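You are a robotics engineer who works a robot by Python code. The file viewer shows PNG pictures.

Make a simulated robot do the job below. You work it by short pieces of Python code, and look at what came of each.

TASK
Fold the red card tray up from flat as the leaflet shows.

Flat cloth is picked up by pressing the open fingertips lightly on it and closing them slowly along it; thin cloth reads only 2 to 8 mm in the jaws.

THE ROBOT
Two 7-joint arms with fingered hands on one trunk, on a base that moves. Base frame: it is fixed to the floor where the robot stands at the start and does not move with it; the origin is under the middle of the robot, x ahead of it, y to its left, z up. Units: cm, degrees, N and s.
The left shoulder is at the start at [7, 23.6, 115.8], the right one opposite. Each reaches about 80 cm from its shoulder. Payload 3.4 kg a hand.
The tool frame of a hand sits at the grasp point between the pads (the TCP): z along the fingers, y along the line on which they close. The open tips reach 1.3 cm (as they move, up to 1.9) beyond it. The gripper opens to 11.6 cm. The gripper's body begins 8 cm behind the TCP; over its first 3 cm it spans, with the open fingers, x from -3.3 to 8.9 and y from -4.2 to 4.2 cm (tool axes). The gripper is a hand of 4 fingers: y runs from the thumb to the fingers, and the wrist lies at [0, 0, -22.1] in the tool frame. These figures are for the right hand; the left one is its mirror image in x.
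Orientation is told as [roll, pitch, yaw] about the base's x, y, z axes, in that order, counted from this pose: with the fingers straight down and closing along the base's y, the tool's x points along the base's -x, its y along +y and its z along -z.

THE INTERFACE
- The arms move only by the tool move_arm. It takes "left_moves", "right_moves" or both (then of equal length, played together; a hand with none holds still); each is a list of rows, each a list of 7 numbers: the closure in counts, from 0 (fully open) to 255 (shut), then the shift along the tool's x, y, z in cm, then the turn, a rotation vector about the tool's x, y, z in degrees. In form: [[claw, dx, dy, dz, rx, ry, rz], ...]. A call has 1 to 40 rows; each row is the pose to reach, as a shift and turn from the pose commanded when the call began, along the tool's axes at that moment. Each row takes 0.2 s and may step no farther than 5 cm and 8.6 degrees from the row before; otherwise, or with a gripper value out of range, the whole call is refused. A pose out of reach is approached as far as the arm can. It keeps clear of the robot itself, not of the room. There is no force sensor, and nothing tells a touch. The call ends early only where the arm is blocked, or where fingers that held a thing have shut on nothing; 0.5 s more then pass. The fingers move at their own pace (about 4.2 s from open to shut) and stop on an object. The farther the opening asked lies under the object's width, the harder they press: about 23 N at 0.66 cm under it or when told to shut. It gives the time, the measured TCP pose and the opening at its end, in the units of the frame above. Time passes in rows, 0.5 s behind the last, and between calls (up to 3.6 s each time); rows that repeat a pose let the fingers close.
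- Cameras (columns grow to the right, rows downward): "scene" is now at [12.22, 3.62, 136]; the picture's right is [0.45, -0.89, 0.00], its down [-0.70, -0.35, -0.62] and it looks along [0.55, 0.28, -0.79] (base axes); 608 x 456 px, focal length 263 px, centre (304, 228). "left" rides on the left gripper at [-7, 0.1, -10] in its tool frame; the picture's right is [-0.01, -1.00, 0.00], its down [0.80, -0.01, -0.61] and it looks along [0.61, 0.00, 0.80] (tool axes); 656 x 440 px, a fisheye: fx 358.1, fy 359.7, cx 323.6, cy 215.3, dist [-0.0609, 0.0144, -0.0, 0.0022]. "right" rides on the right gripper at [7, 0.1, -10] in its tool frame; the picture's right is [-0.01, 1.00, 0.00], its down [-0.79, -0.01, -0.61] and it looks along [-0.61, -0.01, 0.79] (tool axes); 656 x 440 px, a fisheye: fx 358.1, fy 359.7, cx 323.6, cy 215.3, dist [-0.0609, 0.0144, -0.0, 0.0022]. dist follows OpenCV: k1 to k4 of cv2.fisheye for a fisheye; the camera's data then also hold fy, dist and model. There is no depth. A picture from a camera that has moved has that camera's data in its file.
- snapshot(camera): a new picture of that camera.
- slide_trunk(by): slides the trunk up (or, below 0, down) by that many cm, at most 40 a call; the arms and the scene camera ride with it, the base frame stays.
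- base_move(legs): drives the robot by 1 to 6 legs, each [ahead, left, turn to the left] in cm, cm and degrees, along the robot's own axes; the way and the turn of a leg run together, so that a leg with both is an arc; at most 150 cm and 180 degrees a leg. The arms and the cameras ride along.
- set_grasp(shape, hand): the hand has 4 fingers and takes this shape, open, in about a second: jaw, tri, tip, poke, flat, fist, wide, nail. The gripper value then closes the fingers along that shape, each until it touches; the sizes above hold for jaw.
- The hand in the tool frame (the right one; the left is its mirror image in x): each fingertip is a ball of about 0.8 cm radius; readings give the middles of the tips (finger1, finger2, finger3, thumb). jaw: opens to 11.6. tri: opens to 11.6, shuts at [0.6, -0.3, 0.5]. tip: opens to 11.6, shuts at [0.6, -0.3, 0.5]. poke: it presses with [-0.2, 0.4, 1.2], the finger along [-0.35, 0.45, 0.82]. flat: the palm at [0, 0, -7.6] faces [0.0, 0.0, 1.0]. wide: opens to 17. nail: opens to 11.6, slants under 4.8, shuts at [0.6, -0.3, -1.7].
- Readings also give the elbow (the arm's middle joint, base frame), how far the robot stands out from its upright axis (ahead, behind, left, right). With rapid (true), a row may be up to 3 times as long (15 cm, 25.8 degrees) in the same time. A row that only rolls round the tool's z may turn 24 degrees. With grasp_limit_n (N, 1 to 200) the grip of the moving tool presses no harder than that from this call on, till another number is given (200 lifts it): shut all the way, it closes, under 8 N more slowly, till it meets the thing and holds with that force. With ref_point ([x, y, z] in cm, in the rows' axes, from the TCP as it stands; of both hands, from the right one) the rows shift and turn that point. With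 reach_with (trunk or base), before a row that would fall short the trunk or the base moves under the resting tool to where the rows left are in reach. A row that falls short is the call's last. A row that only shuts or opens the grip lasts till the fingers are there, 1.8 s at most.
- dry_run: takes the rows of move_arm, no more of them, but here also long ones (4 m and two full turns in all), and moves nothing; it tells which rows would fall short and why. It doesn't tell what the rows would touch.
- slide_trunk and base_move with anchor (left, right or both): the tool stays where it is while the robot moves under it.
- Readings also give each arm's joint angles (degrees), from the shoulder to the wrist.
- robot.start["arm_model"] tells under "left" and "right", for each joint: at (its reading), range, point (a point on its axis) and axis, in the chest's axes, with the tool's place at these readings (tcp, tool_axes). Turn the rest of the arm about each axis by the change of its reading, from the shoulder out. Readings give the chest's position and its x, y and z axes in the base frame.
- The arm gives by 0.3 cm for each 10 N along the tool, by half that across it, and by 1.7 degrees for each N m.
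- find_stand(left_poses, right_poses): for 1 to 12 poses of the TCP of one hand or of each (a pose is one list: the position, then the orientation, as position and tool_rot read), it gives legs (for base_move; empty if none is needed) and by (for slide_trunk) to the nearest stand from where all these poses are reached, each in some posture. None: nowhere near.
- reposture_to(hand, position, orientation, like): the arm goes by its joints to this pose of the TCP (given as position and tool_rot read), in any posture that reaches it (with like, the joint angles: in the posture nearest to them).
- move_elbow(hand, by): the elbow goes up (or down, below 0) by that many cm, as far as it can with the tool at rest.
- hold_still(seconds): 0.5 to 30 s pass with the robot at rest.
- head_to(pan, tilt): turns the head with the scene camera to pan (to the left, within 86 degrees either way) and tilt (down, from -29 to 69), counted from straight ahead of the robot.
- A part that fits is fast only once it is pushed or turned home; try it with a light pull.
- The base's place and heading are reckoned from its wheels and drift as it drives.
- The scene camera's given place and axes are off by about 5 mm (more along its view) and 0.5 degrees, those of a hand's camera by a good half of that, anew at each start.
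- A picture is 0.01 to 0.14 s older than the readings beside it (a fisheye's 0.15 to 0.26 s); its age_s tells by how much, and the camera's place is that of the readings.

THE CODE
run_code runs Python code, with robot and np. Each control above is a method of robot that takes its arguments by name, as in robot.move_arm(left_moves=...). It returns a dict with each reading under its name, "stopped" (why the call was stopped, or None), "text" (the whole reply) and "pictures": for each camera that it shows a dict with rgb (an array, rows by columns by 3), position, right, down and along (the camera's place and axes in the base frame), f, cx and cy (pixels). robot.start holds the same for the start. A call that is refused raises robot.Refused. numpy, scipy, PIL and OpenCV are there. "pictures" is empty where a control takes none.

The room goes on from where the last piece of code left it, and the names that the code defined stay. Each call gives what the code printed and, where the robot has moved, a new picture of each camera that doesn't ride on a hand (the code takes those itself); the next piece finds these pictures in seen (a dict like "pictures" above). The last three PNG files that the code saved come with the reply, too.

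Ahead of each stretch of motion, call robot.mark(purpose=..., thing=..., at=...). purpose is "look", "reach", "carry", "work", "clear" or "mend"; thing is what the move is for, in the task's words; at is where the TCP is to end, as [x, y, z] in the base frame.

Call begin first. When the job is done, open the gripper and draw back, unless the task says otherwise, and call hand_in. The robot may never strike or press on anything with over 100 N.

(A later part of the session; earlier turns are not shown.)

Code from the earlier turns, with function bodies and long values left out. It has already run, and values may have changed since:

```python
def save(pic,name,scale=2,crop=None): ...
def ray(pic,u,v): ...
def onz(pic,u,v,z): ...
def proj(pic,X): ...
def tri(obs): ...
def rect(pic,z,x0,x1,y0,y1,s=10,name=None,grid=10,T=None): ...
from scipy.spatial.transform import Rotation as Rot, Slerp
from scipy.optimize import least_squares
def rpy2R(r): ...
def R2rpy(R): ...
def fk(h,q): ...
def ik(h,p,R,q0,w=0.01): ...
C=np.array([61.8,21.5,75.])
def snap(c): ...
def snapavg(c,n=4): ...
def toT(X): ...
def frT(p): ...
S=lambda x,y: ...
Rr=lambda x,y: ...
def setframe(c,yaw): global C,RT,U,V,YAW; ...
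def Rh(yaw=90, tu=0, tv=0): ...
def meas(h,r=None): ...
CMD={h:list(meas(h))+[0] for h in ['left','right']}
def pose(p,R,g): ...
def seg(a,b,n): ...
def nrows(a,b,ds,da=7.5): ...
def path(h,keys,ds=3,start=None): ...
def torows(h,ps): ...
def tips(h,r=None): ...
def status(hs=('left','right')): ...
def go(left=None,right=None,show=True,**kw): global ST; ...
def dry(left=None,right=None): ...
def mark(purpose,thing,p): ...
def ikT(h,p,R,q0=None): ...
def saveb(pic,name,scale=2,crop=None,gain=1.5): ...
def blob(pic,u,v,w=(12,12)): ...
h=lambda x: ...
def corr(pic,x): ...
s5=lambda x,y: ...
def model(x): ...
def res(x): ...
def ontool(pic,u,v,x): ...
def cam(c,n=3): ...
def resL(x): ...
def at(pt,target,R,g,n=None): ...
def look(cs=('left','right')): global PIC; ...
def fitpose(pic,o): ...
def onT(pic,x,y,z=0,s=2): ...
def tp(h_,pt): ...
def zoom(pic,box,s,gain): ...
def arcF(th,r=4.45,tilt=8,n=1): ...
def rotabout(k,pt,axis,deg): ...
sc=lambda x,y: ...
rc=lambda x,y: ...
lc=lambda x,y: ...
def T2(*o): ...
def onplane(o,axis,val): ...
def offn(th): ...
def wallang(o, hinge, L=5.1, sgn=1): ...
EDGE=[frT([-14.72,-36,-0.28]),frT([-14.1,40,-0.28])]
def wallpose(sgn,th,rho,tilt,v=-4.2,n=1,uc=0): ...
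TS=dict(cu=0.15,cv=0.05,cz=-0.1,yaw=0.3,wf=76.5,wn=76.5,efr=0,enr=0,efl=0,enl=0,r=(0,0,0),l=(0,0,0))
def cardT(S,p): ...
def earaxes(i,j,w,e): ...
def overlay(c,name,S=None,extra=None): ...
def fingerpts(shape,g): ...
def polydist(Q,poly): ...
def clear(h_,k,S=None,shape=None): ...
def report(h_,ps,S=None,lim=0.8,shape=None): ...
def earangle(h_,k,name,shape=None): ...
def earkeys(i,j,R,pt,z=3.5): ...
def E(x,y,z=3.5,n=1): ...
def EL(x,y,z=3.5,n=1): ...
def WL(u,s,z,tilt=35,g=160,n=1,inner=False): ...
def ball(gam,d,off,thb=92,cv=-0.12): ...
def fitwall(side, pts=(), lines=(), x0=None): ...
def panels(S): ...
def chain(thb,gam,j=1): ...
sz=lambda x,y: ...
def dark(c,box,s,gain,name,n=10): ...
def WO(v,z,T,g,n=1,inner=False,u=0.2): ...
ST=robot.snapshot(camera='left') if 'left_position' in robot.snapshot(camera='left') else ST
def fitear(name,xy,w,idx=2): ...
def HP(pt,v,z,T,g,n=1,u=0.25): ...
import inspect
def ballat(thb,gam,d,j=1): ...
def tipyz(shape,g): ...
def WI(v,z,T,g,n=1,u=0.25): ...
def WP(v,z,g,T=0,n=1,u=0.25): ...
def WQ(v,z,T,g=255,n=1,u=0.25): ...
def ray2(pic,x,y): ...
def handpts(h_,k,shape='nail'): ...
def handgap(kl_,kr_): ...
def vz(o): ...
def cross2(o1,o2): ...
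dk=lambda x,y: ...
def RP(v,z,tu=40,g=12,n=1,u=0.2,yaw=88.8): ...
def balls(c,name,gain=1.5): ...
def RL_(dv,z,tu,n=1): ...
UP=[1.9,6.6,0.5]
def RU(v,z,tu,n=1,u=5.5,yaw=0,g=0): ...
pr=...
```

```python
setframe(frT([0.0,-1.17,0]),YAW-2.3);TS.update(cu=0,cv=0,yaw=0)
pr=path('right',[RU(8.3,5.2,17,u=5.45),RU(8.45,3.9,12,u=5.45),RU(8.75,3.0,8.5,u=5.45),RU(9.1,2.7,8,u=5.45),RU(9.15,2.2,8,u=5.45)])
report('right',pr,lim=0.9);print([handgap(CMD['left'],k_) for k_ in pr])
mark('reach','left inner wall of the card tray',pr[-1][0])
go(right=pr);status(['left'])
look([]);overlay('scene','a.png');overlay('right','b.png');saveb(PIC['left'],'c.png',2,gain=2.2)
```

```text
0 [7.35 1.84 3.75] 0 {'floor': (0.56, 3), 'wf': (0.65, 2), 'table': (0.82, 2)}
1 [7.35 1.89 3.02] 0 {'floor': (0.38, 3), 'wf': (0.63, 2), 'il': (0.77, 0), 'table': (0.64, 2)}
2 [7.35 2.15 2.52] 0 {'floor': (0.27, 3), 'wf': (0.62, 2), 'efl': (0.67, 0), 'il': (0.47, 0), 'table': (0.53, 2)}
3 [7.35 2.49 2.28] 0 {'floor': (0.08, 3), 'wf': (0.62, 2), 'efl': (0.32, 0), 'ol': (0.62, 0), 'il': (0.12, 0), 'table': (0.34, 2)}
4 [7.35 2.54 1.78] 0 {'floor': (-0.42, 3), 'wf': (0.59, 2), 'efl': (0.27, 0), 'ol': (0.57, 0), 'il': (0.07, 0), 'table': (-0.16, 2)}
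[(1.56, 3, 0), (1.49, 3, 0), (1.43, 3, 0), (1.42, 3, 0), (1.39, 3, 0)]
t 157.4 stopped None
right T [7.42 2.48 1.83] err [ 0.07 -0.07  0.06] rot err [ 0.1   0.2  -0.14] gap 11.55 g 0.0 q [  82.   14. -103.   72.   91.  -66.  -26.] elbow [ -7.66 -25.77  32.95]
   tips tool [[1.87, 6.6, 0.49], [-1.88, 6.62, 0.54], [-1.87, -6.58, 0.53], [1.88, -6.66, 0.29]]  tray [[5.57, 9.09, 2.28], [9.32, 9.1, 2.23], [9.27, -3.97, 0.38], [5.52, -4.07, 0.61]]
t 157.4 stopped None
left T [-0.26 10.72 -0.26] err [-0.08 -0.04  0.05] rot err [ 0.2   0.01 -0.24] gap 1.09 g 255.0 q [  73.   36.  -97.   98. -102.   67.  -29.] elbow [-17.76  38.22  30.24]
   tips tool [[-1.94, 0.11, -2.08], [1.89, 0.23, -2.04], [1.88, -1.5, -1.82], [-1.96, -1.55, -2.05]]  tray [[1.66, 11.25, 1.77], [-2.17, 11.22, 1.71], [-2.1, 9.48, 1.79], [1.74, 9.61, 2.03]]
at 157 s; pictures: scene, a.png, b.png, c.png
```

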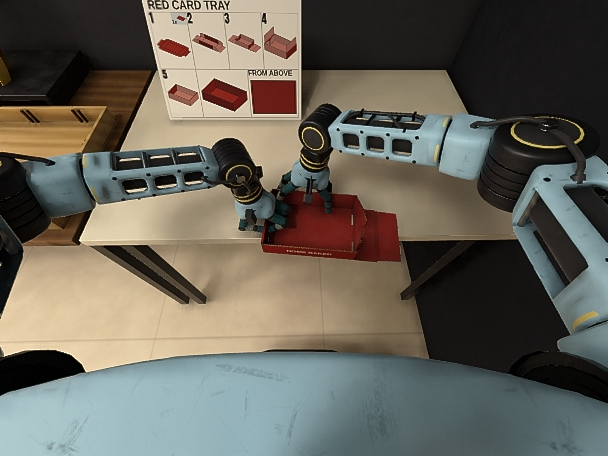

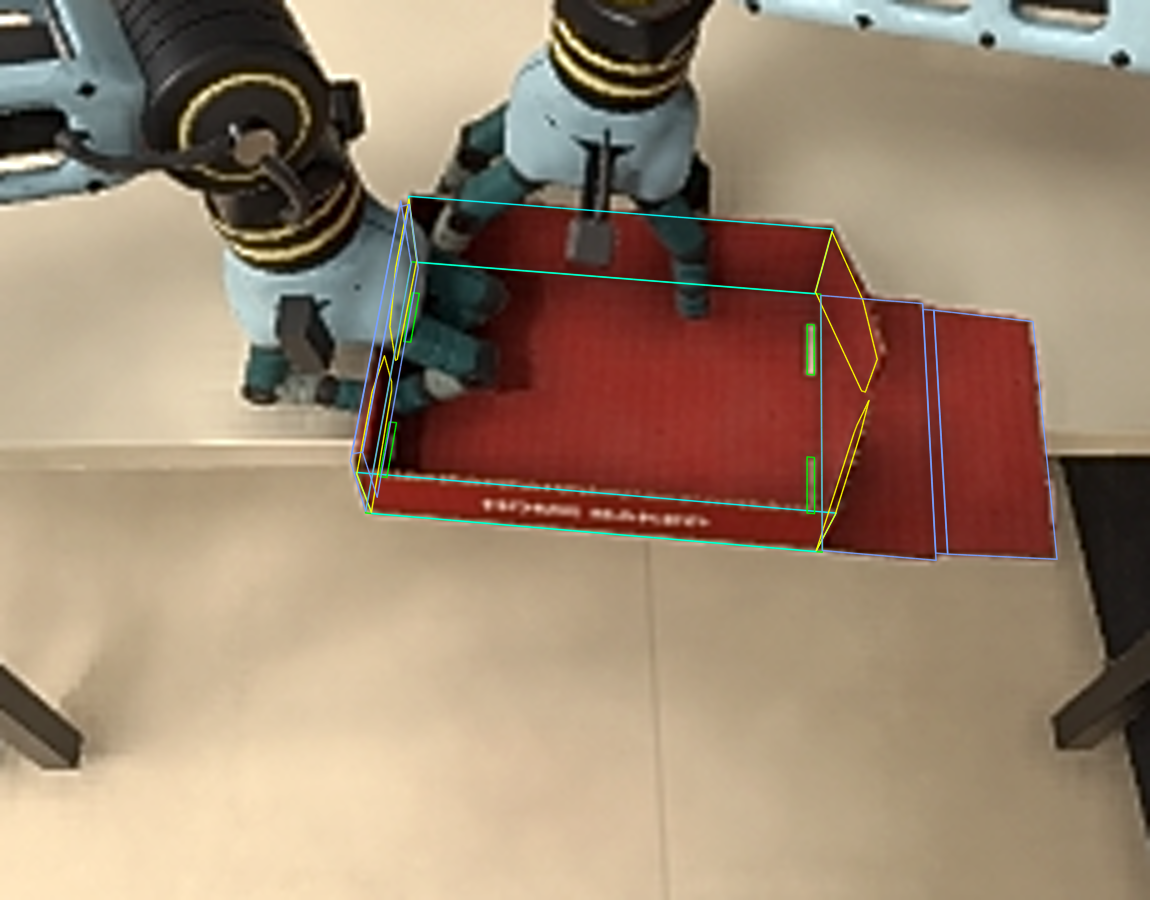

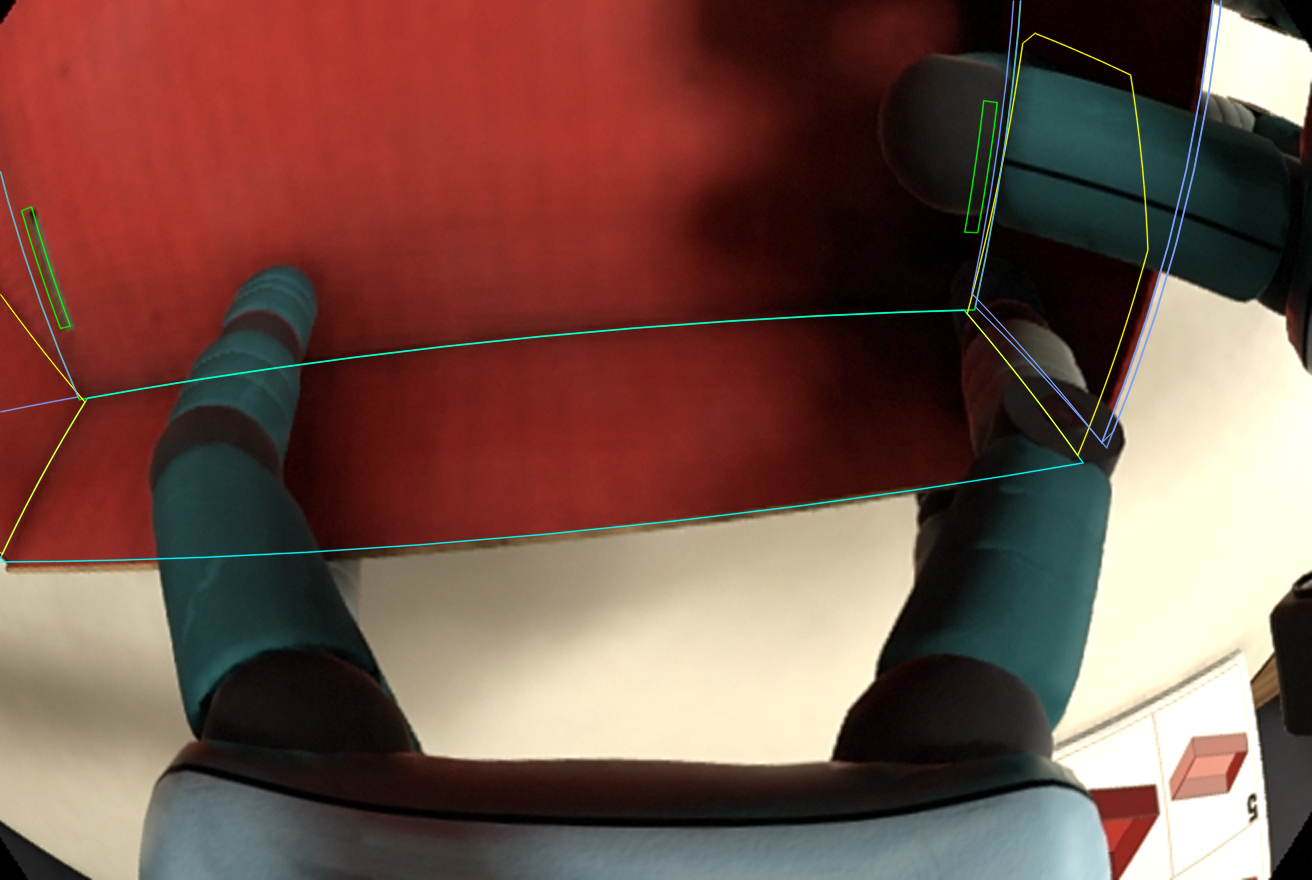

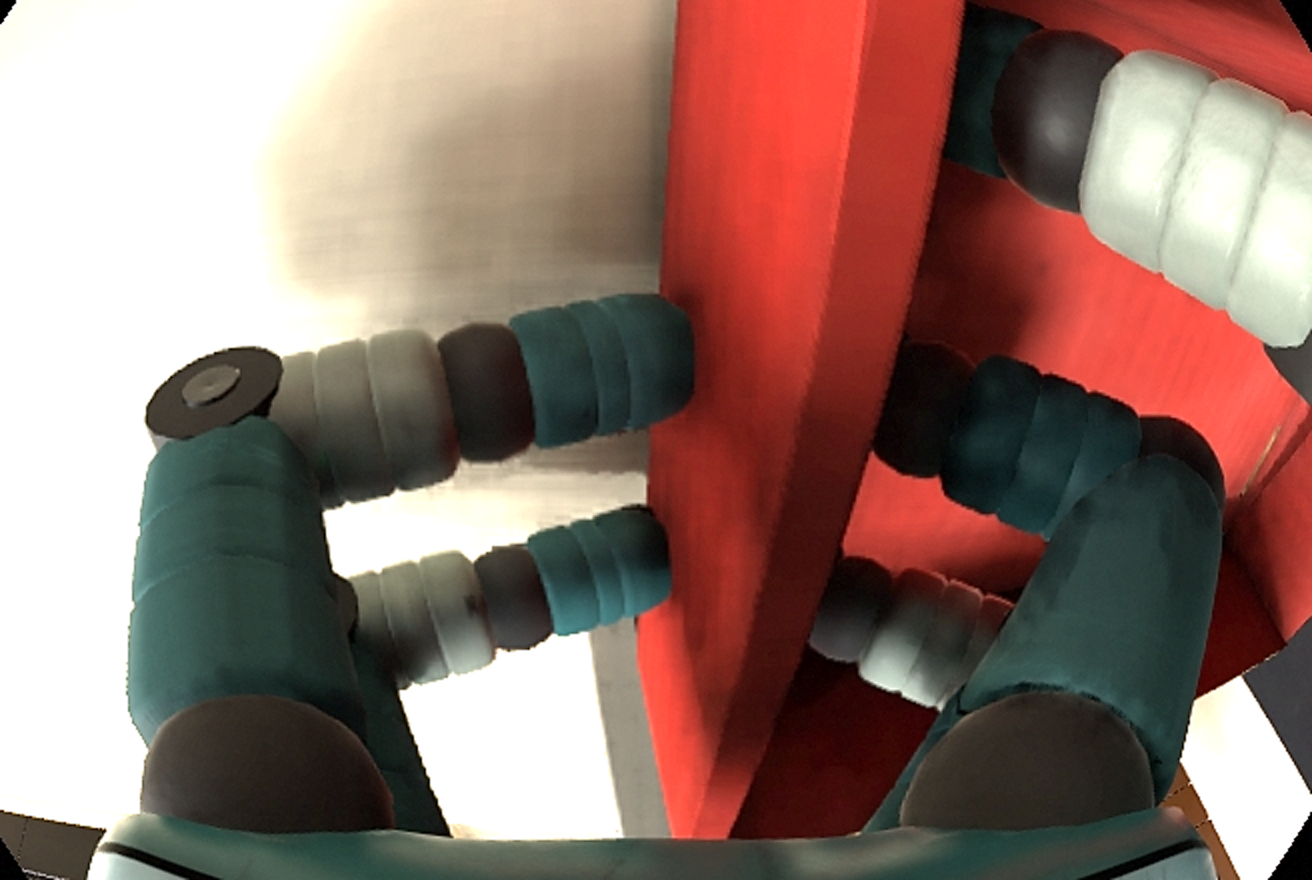

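```python
def ontoolx(h_,o,x):
    p,R=meas(h_);c_=R.T@(o[0]['position']-p);r=R.T@ray(*o);return (c_+r*(x-c_[0])/r[0]).round(2)
for nm_,xy_ in (('g215 tip',(778,352)),('dip',(915,403)),('mid end',(1085,465)),('g190 tip',(465,350)),('dip',(335,400)),('mid end',(180,460))): print(nm_,ontoolx('left',lc(*xy_),-1.9))
def WI(v,z,T,g,n=1,u=0.0):
    y,zz=tipyz('nail',g);return at([0,-y,zz],[u,v+0.03,z+0.1],Rh(0,-T),g,n)
k_=list(CMD['left']);k_[2]=200
pl=path('left',[WI(8.35,2.0,9,200,2,-0.2),WI(8.35,3.6,5,200,1,-0.2),WI(8.35,5.4,0,200,1,-0.2),WI(8.6,6.6,-6,200,1,-0.2),WI(9.6,6.9,-12,200,1,-0.2),WI(10.4,6.55,-18,200,1,-0.2)])
pr=path('right',[RU(9.3,1.9,8,u=5.45)])
report('left',pl,lim=0.7);print([handgap(k_,pr[-1]) for k_ in pl]);dry(left=pl,right=pr)
```

```text
g215 tip [-1.9  -1.51 -1.72]
dip [-1.9  -3.03 -2.78]
mid end [-1.9  -4.98 -3.96]
g190 tip [-1.9   2.45 -1.69]
dip [-1.9   3.9  -2.78]
mid end [-1.9   5.67 -3.96]
0 [-0.19 10.45 -0.12] 227 {'efl': (0.06, 3), 'enl': (0.13, 2), 'ol': (0.36, 3), 'il': (-0.14, 3)}
1 [-0.2  10.13  0.07] 200 {}
2 [-0.2  10.27  1.8 ] 200 {}
3 [-0.2  10.43  3.77] 200 {}
4 [-0.2  10.85  5.19] 200 {}
5 [-0.2  11.99  5.73] 200 {}
6 [-0.2  12.91  5.64] 200 {'ol': (0.68, 2), 'rl': (0.48, 3), 'il': (0.48, 3)}
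[(1.38, 3, 0), (1.36, 3, 0), (1.36, 3, 0), (1.33, 3, 5), (1.13, 3, 4), (1.3, 3, 5), (0.47, 8, 8)]
every row is in reach
left fingertips at the last pose, as now bent (base frame): [[46.5, 28.8, 85.9], [42.7, 28.4, 85.9], [42.9, 26.9, 85.2], [46.7, 27.2, 85.3]]
right fingertips at the last pose, as now bent (base frame): [[50.8, 26.3, 80.3], [54.5, 26.8, 80.3], [56.2, 13.9, 78.4], [52.5, 13.3, 78.5]]
at 157 s; pictures: scene
```

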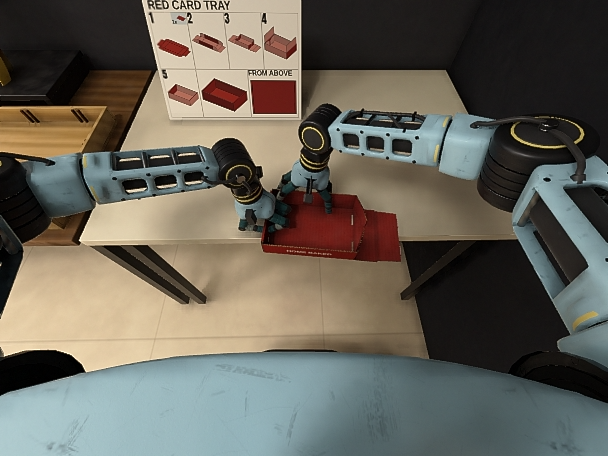

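```python
def WO(v,z,T,g,n=1,u=-0.3):
    y,zz=tipyz('nail',g);return at([0,y,zz],[u,v+0.03,z+0.1],Rh(0,-T),g,n)
pl=path('left',[WI(8.7,1.9,10,212,1,-0.2),WI(8.68,1.95,10,212,1,-0.2),WI(8.65,2.1,10,212,1,-0.2),WI(8.65,2.8,10,212,1,-0.2),WI(8.7,4.4,10,212,1,-0.2),WI(8.7,6.2,11,212,1,-0.3),WO(11.9,6.8,12,226),WO(11.0,6.95,14,238),WO(10.2,6.85,15,238),WO(9.95,6.4,15,238)])
pr=path('right',[RU(9.3,1.9,8,u=5.45)])
report('left',pl,lim=0.7);print([handgap(k_,pr[-1]) for k_ in pl])
mark('reach','rim of the left end wall of the card tray',pl[-1][0])
go(left=pl,right=pr,grasp_limit_n=200)
look(['left','right','scene'])
```

```text
0 [-0.2  10.18 -0.01] 212 {'efl': (0.69, 3), 'enl': (0.69, 2), 'il': (0.49, 2)}
1 [-0.2  10.16  0.04] 212 {'il': (0.51, 2)}
2 [-0.2  10.13  0.19] 212 {'il': (0.54, 2)}
3 [-0.2  10.13  0.89] 212 {'il': (0.54, 2)}
4 [-0.2  10.18  2.49] 212 {'il': (0.49, 2)}
5 [-0.3  10.15  4.27] 212 {}
6 [-0.3  10.15  5.52] 226 {}
7 [-0.3   9.47  5.68] 238 {}
8 [-0.3   8.64  5.61] 238 {}
9 [-0.3   8.39  5.16] 238 {'ol': (0.65, 1), 'rl': (0.29, 1), 'il': (0.29, 1)}
[(1.39, 3, 0), (1.38, 3, 0), (1.37, 3, 0), (1.38, 3, 0), (1.46, 3, 0), (1.4, 3, 5), (1.52, 3, 5), (1.27, 3, 4), (0.6, 3, 4), (0.46, 3, 4)]
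t 160.5 stopped None
left T [-0.5   8.32  4.97] err [-0.2  -0.07 -0.18] rot err [ 0.1  -0.2   0.16] gap 0.75 g 238.0 q [ 76.  37. -92. 102. -96.  69. -30.] elbow [-17.61  39.14  31.79]
   tips tool [[-1.93, 1.1, -1.86], [1.97, 1.08, -1.72], [1.91, -1.18, -1.65], [-1.9, -1.17, -1.67]]  tray [[1.42, 9.86, 6.49], [-2.48, 9.8, 6.35], [-2.42, 7.6, 6.86], [1.39, 7.62, 6.89]]
right T [7.34 2.55 1.75] err [-0.01 -0.15  0.28] rot err [-0.5   0.3  -0.04] gap 11.49 g 0.0 q [  82.   13. -104.   71.   91.  -66.  -26.] elbow [ -7.89 -25.39  32.92]
   tips tool [[1.87, 6.6, 0.49], [-1.88, 6.62, 0.54], [-1.87, -6.58, 0.53], [1.94, -6.58, 0.51]]  tray [[5.48, 9.16, 2.14], [9.23, 9.18, 2.07], [9.2, -3.91, 0.36], [5.39, -3.91, 0.4]]
at 161 s; pictures: scene, a.png, b.png, c.png
```

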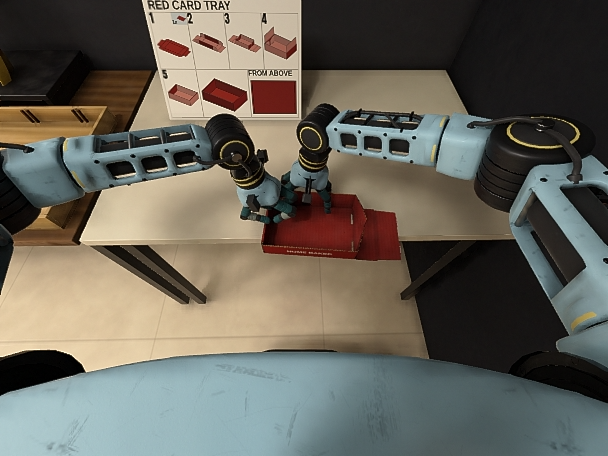

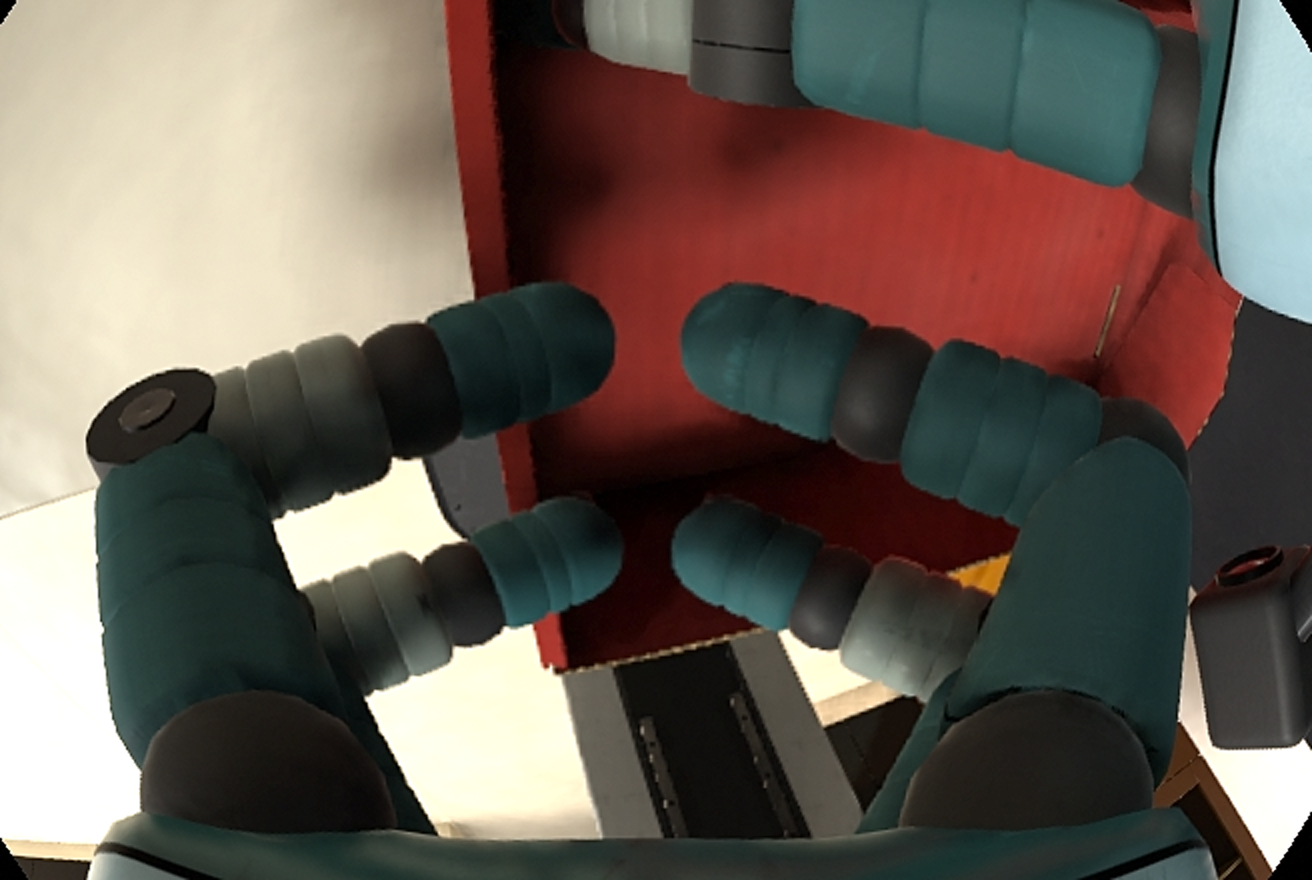

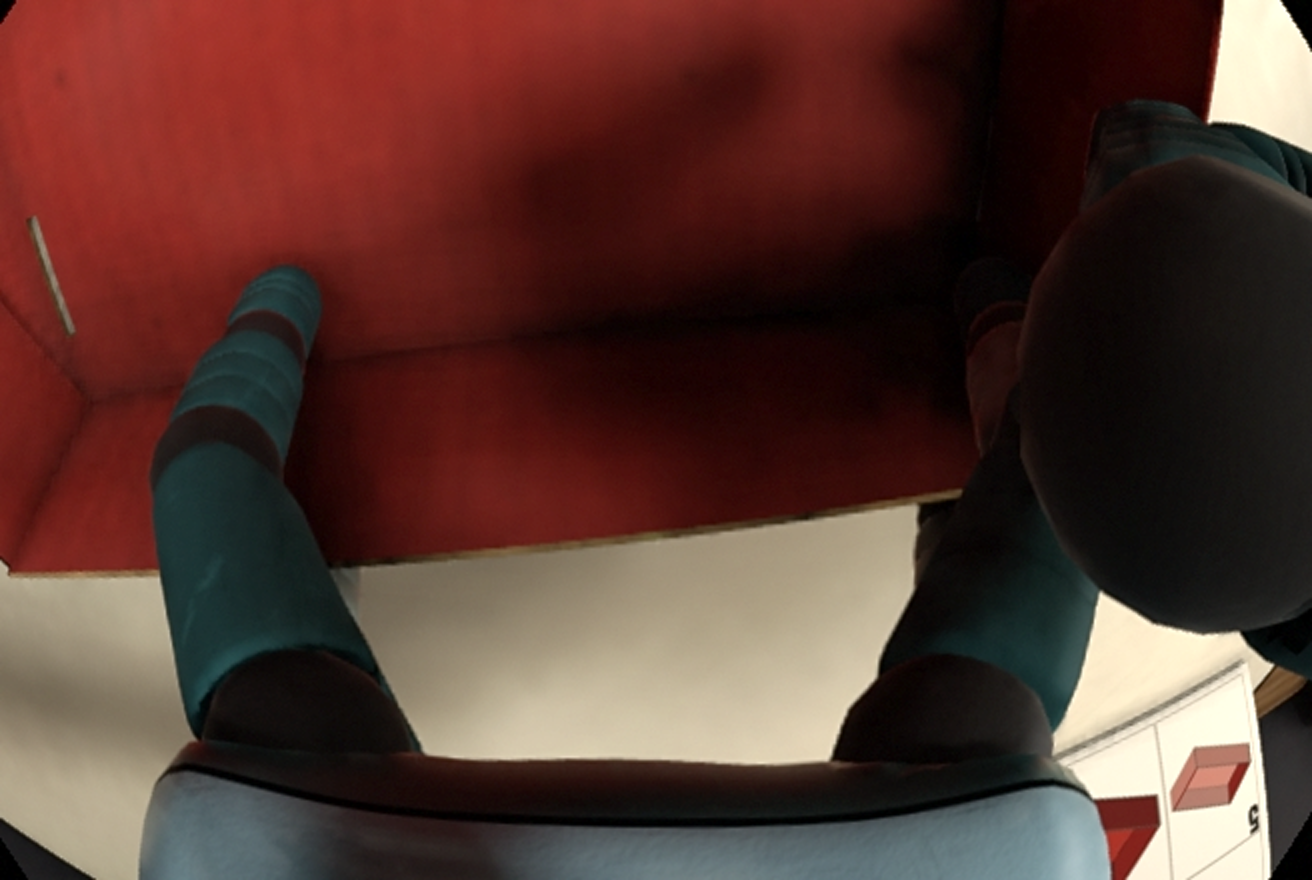

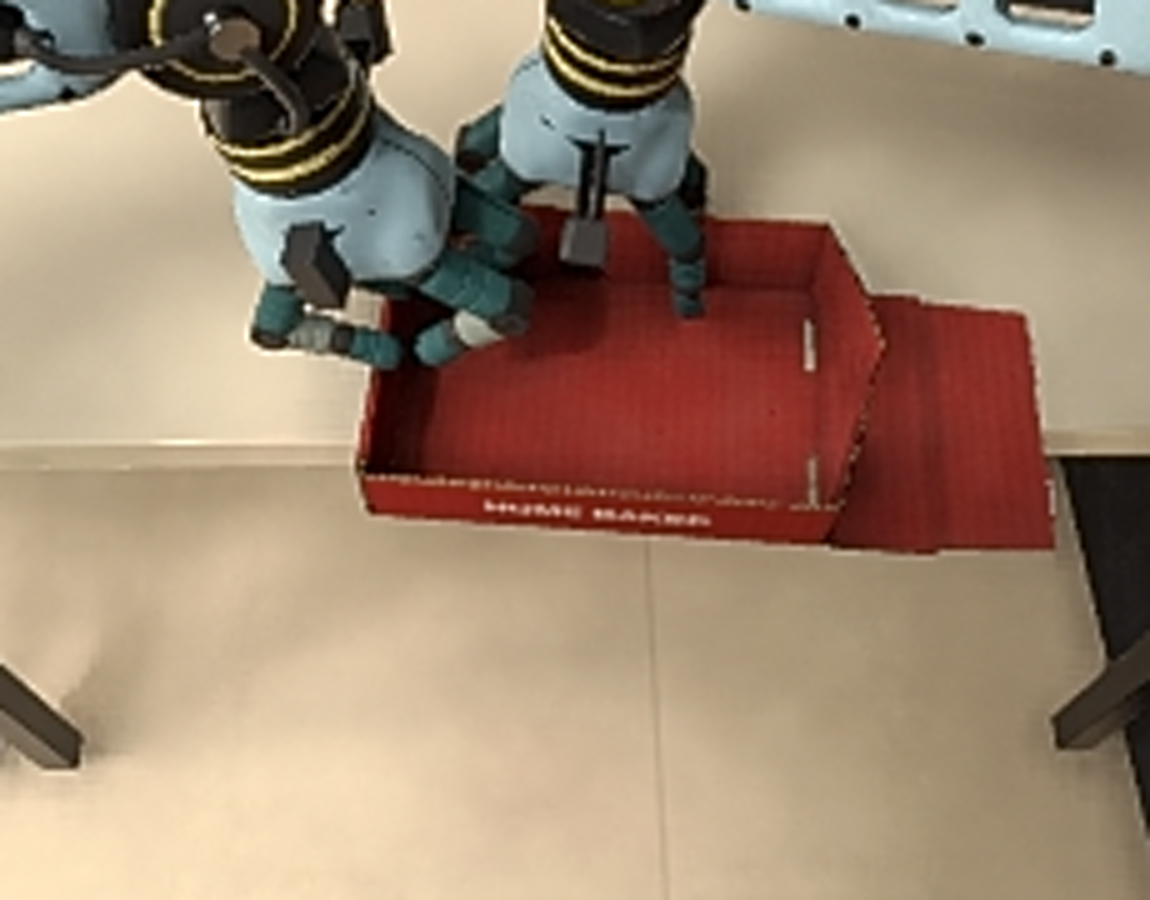

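```python
dark('right',(450,0,630,150),6,7,'a.png',30)
print('B',cross2(lc(503,200),rc(1215,60)))
pl=path('left',[WO(9.97,5.85,15,238,u=0),WO(10.0,5.5,15,238,u=0.1),WO(10.0,5.15,15,238,u=0.1)])
mark('work','rim of the left end wall of the card tray',pl[-1][0])
go(left=pl);status(['right'])
look([]);dark('right',(450,0,630,150),6,7,'b.png',30);saveb(PIC['left'],'c.png',2,gain=2.5)
print([l_ for l_ in ST['text'].split('\n') if not l_.startswith(('left','right','chest'))])
```

```text
B [10.28  5.3 ]
t 161.7 stopped None
left T [-0.18  8.51  4.21] err [-0.28  0.07  0.31] rot err [ 0.4  -0.3   0.26] gap 0.73 g 238.0 q [ 75.  36. -93. 101. -97.  68. -31.] elbow [-17.69  38.69  30.98]
   tips tool [[-1.9, 0.9, -2.01], [1.93, 0.98, -2.0], [1.91, -1.18, -1.65], [-1.9, -1.17, -1.67]]  tray [[1.7, 9.89, 5.94], [-2.13, 9.95, 5.89], [-2.1, 7.77, 6.1], [1.71, 7.8, 6.13]]
t 161.7 stopped None
right T [7.3  2.56 1.76] err [-0.05 -0.13  0.29] rot err [-0.4   0.2  -0.04] gap 11.56 g 0.0 q [  82.   13. -104.   71.   91.  -66.  -26.] elbow [ -7.6  -25.24  32.68]
   tips tool [[1.87, 6.6, 0.49], [-1.88, 6.62, 0.54], [-1.87, -6.58, 0.53], [1.79, -6.63, 0.58]]  tray [[5.44, 9.17, 2.16], [9.19, 9.2, 2.1], [9.16, -3.89, 0.36], [5.5, -3.93, 0.32]]
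['clock: 161.7', 'trunk travel left (down, up): [-66.5, 27.5]', 'robot x, y, heading: [3.34, 9.21, 12.8]', 'stands out: [56.1, 26.3, 43.8, 34.0]', 'head pan, tilt: [0.1, 59.9]']
at 162 s; pictures: scene, a.png, b.png, c.png
```

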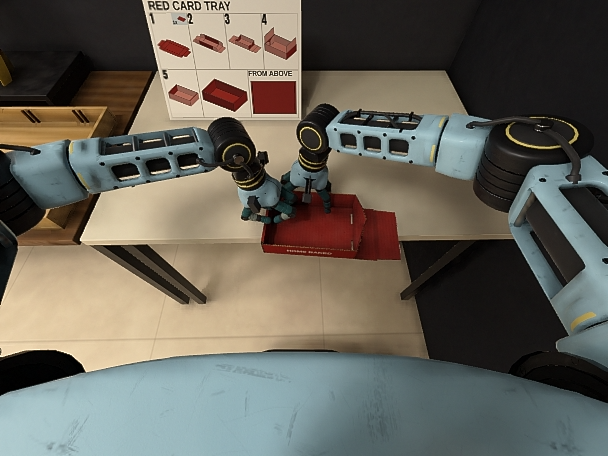

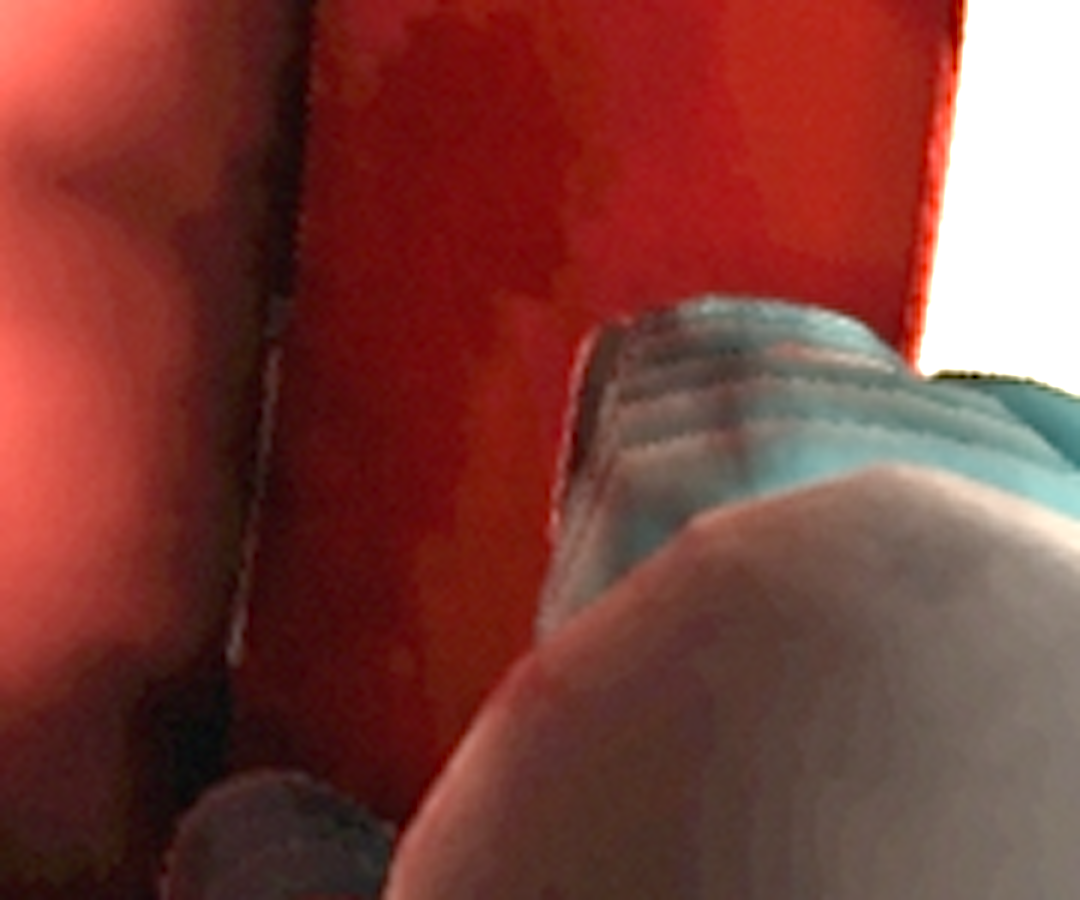

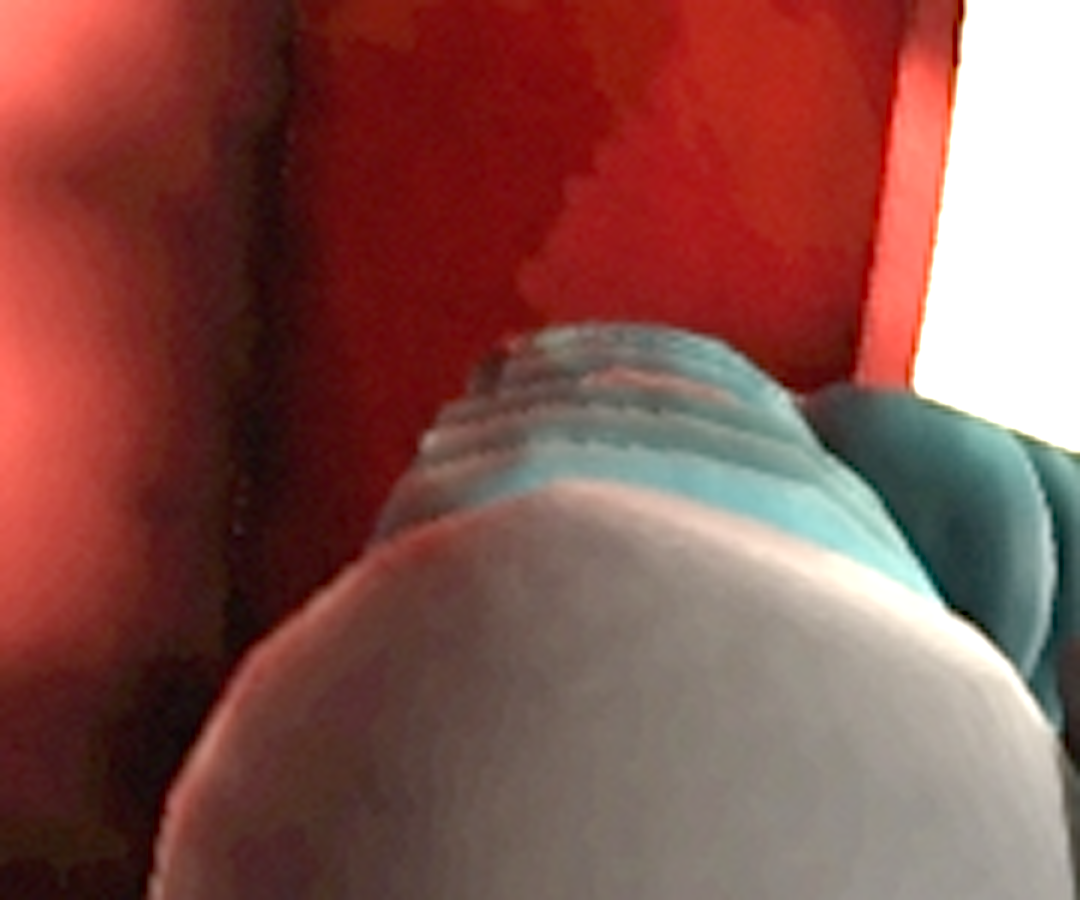

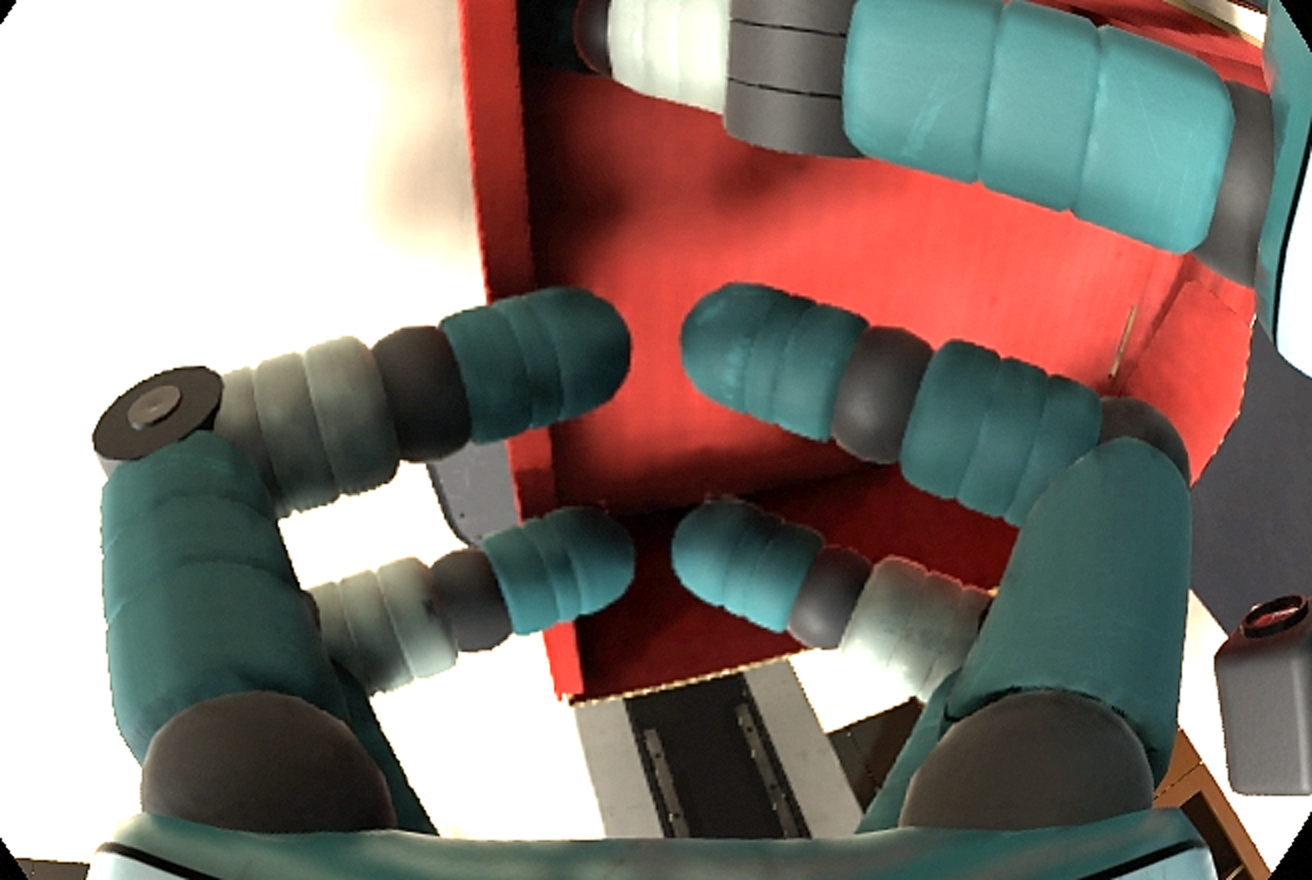

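```python
pl=path('left',[WO(10.02,4.85,15,238,u=0.1),WO(10.02,4.8,15,238,u=0.1),WO(10.1,5.8,15,238,u=0.1),WO(10.9,7.0,15,238,u=0.1),WO(13.0,8.0,15,238,u=0.1)])
pr=path('right',[RU(9.55,1.9,8,u=5.45),RU(9.55,1.9,8,u=5.45),RU(9.45,1.95,8,u=5.45),RU(9.2,2.8,8,u=5.45),RU(8.0,3.6,10,u=5.45)])
mark('work','left inner wall of the card tray',pl[1][0])
go(left=pl,right=pr)
look([]);dark('right',(450,0,656,220),5,6,'a.png',30);saveb(PIC['left'],'b.png',2,gain=2.5);saveb(PIC['scene'],'c.png',5,(190,150,420,330),1.6)
```

```text
t 163.8 stopped None
left T [-0.08 11.63  6.55] err [-0.18  0.19 -0.2 ] rot err [ 0.1  -0.1  -0.04] gap 0.77 g 238.0 q [ 77.  43. -91. 104. -94.  70. -35.] elbow [-19.09  41.01  32.15]
   tips tool [[-1.86, 1.16, -1.71], [1.9, 1.3, -1.69], [1.91, -1.18, -1.65], [-1.9, -1.17, -1.67]]  tray [[1.78, 13.19, 7.91], [-1.98, 13.32, 7.85], [-2.0, 10.92, 8.45], [1.81, 10.93, 8.47]]
right T [7.24 1.46 2.86] err [-0.11  0.05 -0.08] rot err [ 0.1  -0.1  -0.34] gap 11.44 g 0.0 q [  84.   18. -104.   77.   92.  -64.  -26.] elbow [ -7.52 -27.67  33.74]
   tips tool [[1.87, 6.6, 0.49], [-1.88, 6.62, 0.54], [-1.87, -6.58, 0.53], [1.88, -6.44, 0.43]]  tray [[5.4, 8.06, 3.54], [9.15, 8.06, 3.5], [9.07, -4.93, 1.19], [5.32, -4.79, 1.31]]
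at 164 s; pictures: scene, a.png, b.png, c.png
```

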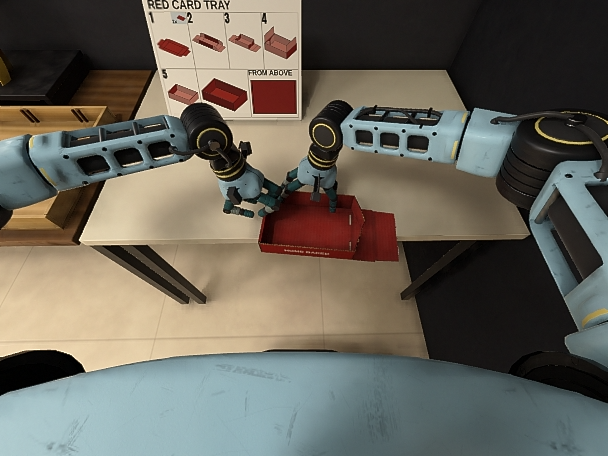

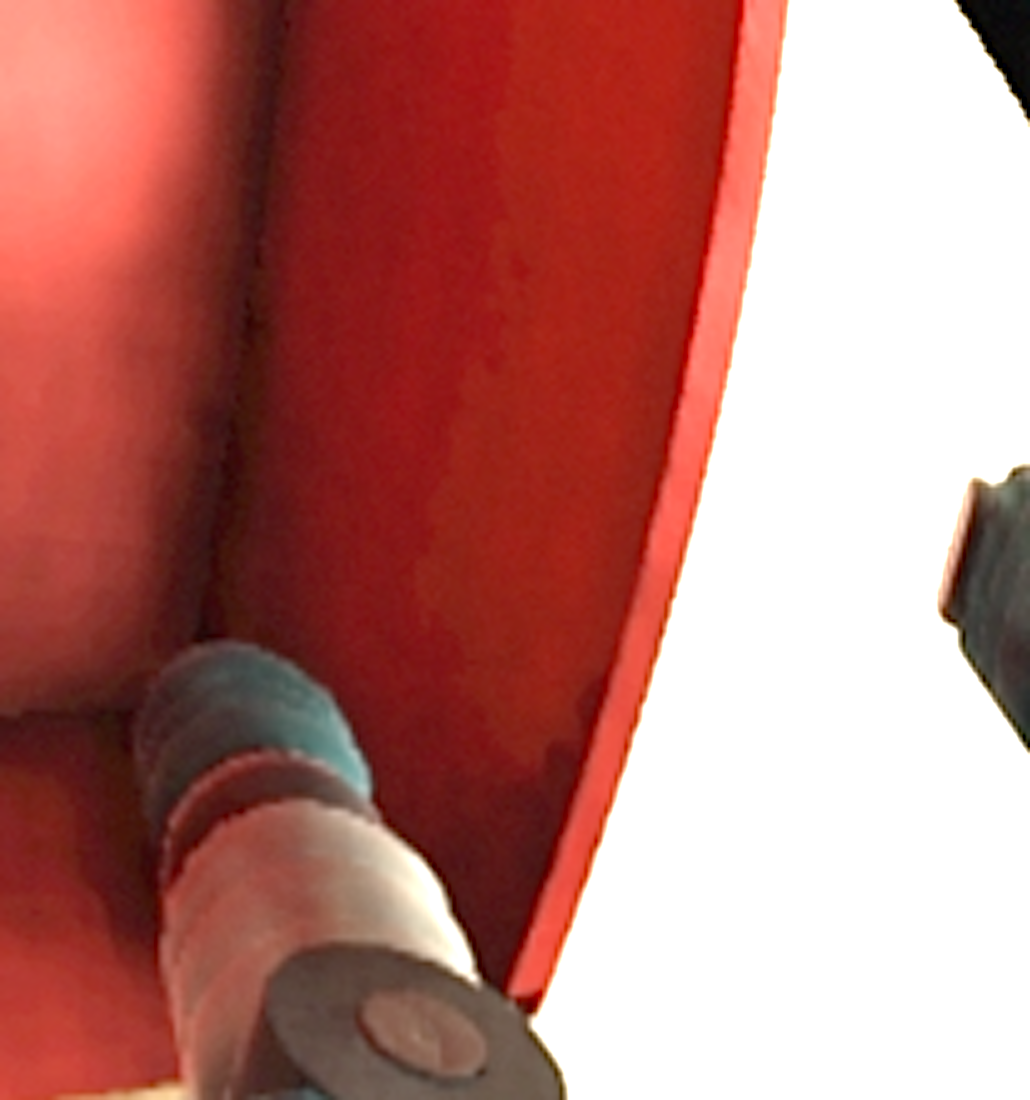

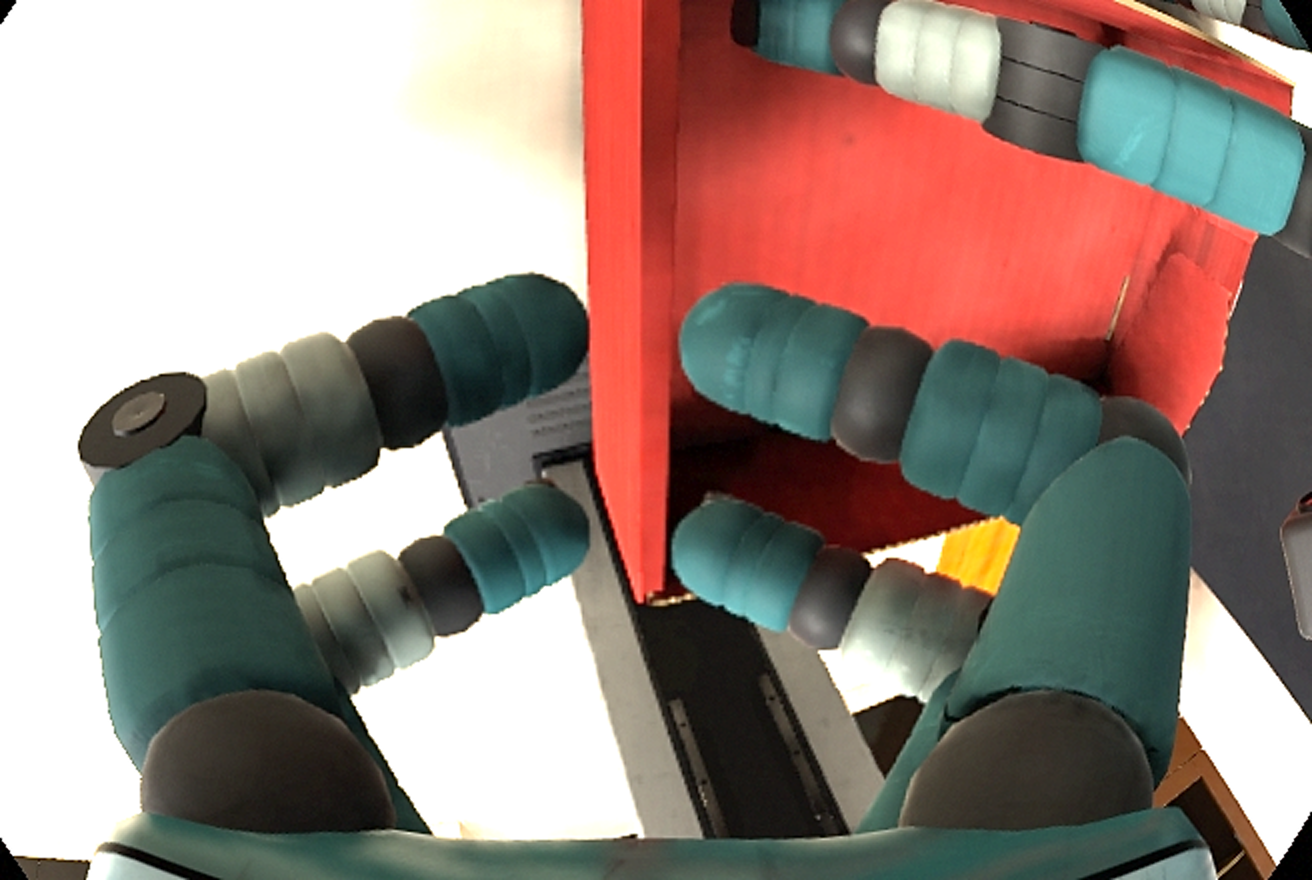

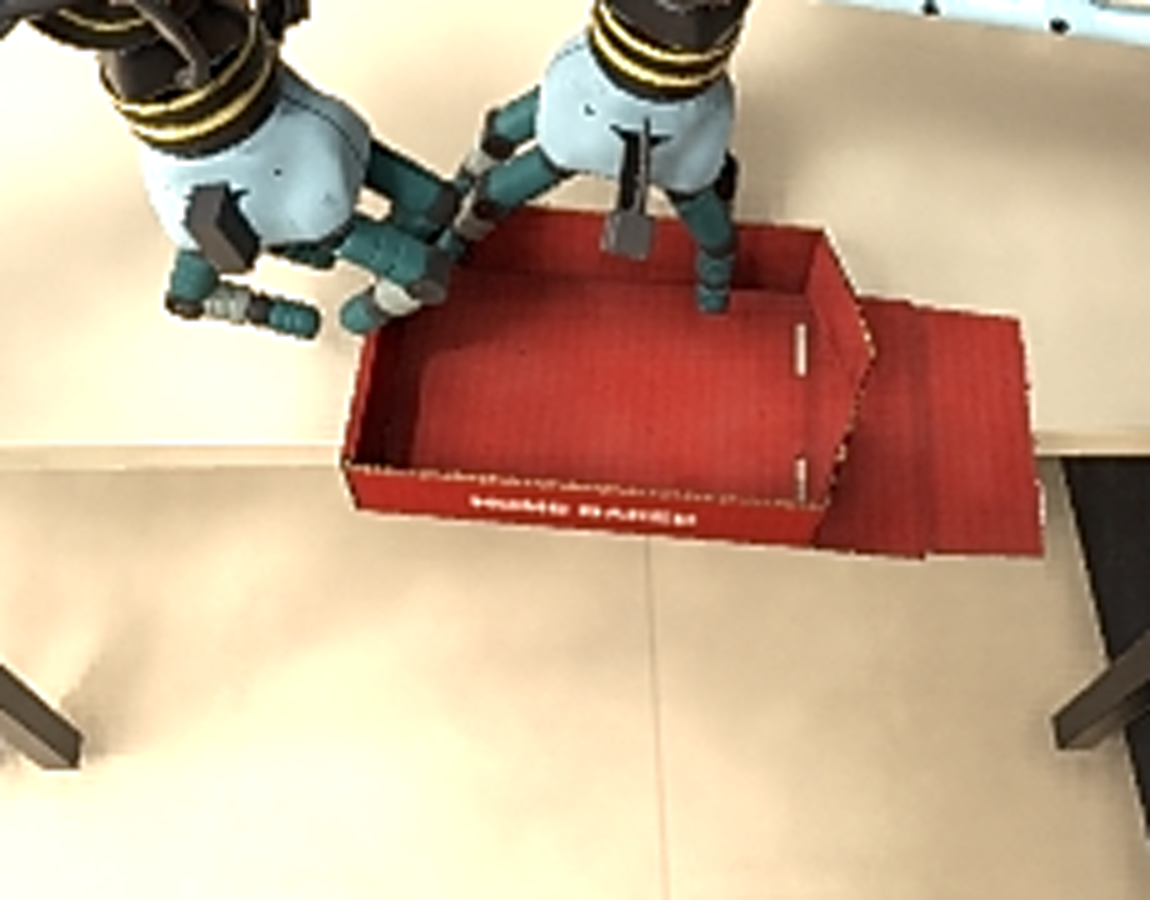

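```python
PIC['scene']=cam('scene',20)
def fittray(obs_):
    def f(x):
        S_=dict(TS,cu=x[0],cv=x[1],yaw=x[2]);return np.concatenate([proj(o[0],frT(cardT(S_,p_)))[0]-o[1:] for o,p_ in obs_])
    s_=least_squares(f,[0.1,0.1,0.1]);print(s_.x,s_.fun.round(1));return s_.x
x_=fittray([(sc(1018,319),(6.51,-21.35,0)),(sc(1043,554),(-6.51,-21.35,0)),(sc(356,510),(-7.2,10.6,-0.1)),(sc(800,350),(3.78,-10.07,0)),(sc(924,558),(-7.08,-15.7,-0.1))])
setframe(frT([x_[0],x_[1],0]),YAW+x_[2]);TS.update(cu=0,cv=0,yaw=0,wf=88,wn=88,l=(90,90,90),efr=68,enr=73)
overlay('scene','a.png');overlay('right','b.png');overlay('left','c.png')
e0,e1=toT(EDGE[0]),toT(EDGE[1]);print(e0,e1,[round(float(e0[0]+(e1[0]-e0[0])*(v_-e0[1])/(e1[1]-e0[1])),2) for v_ in (10,0,-10,-21,-27)],C,YAW)
print(onplane(sc(1100,432),2,-0.28),onplane(sc(300,443),2,-0.28))
```

```text
[0.05 0.57 0.12] [ 0.8 -0.2  0.4  0.3 -0.5  0.4 -0.2 -0.8 -0.5 -0.1]
[  1.31 -35.66  -0.28] [-6.2  39.98 -0.28] [-3.22, -2.23, -1.24, -0.15, 0.45] [46.54 17.   78.33] 7.6557841681984655
[  0.34 -24.66  -0.28] [-3.81 13.78 -0.28]
at 164 s; pictures: a.png, b.png, c.png
```

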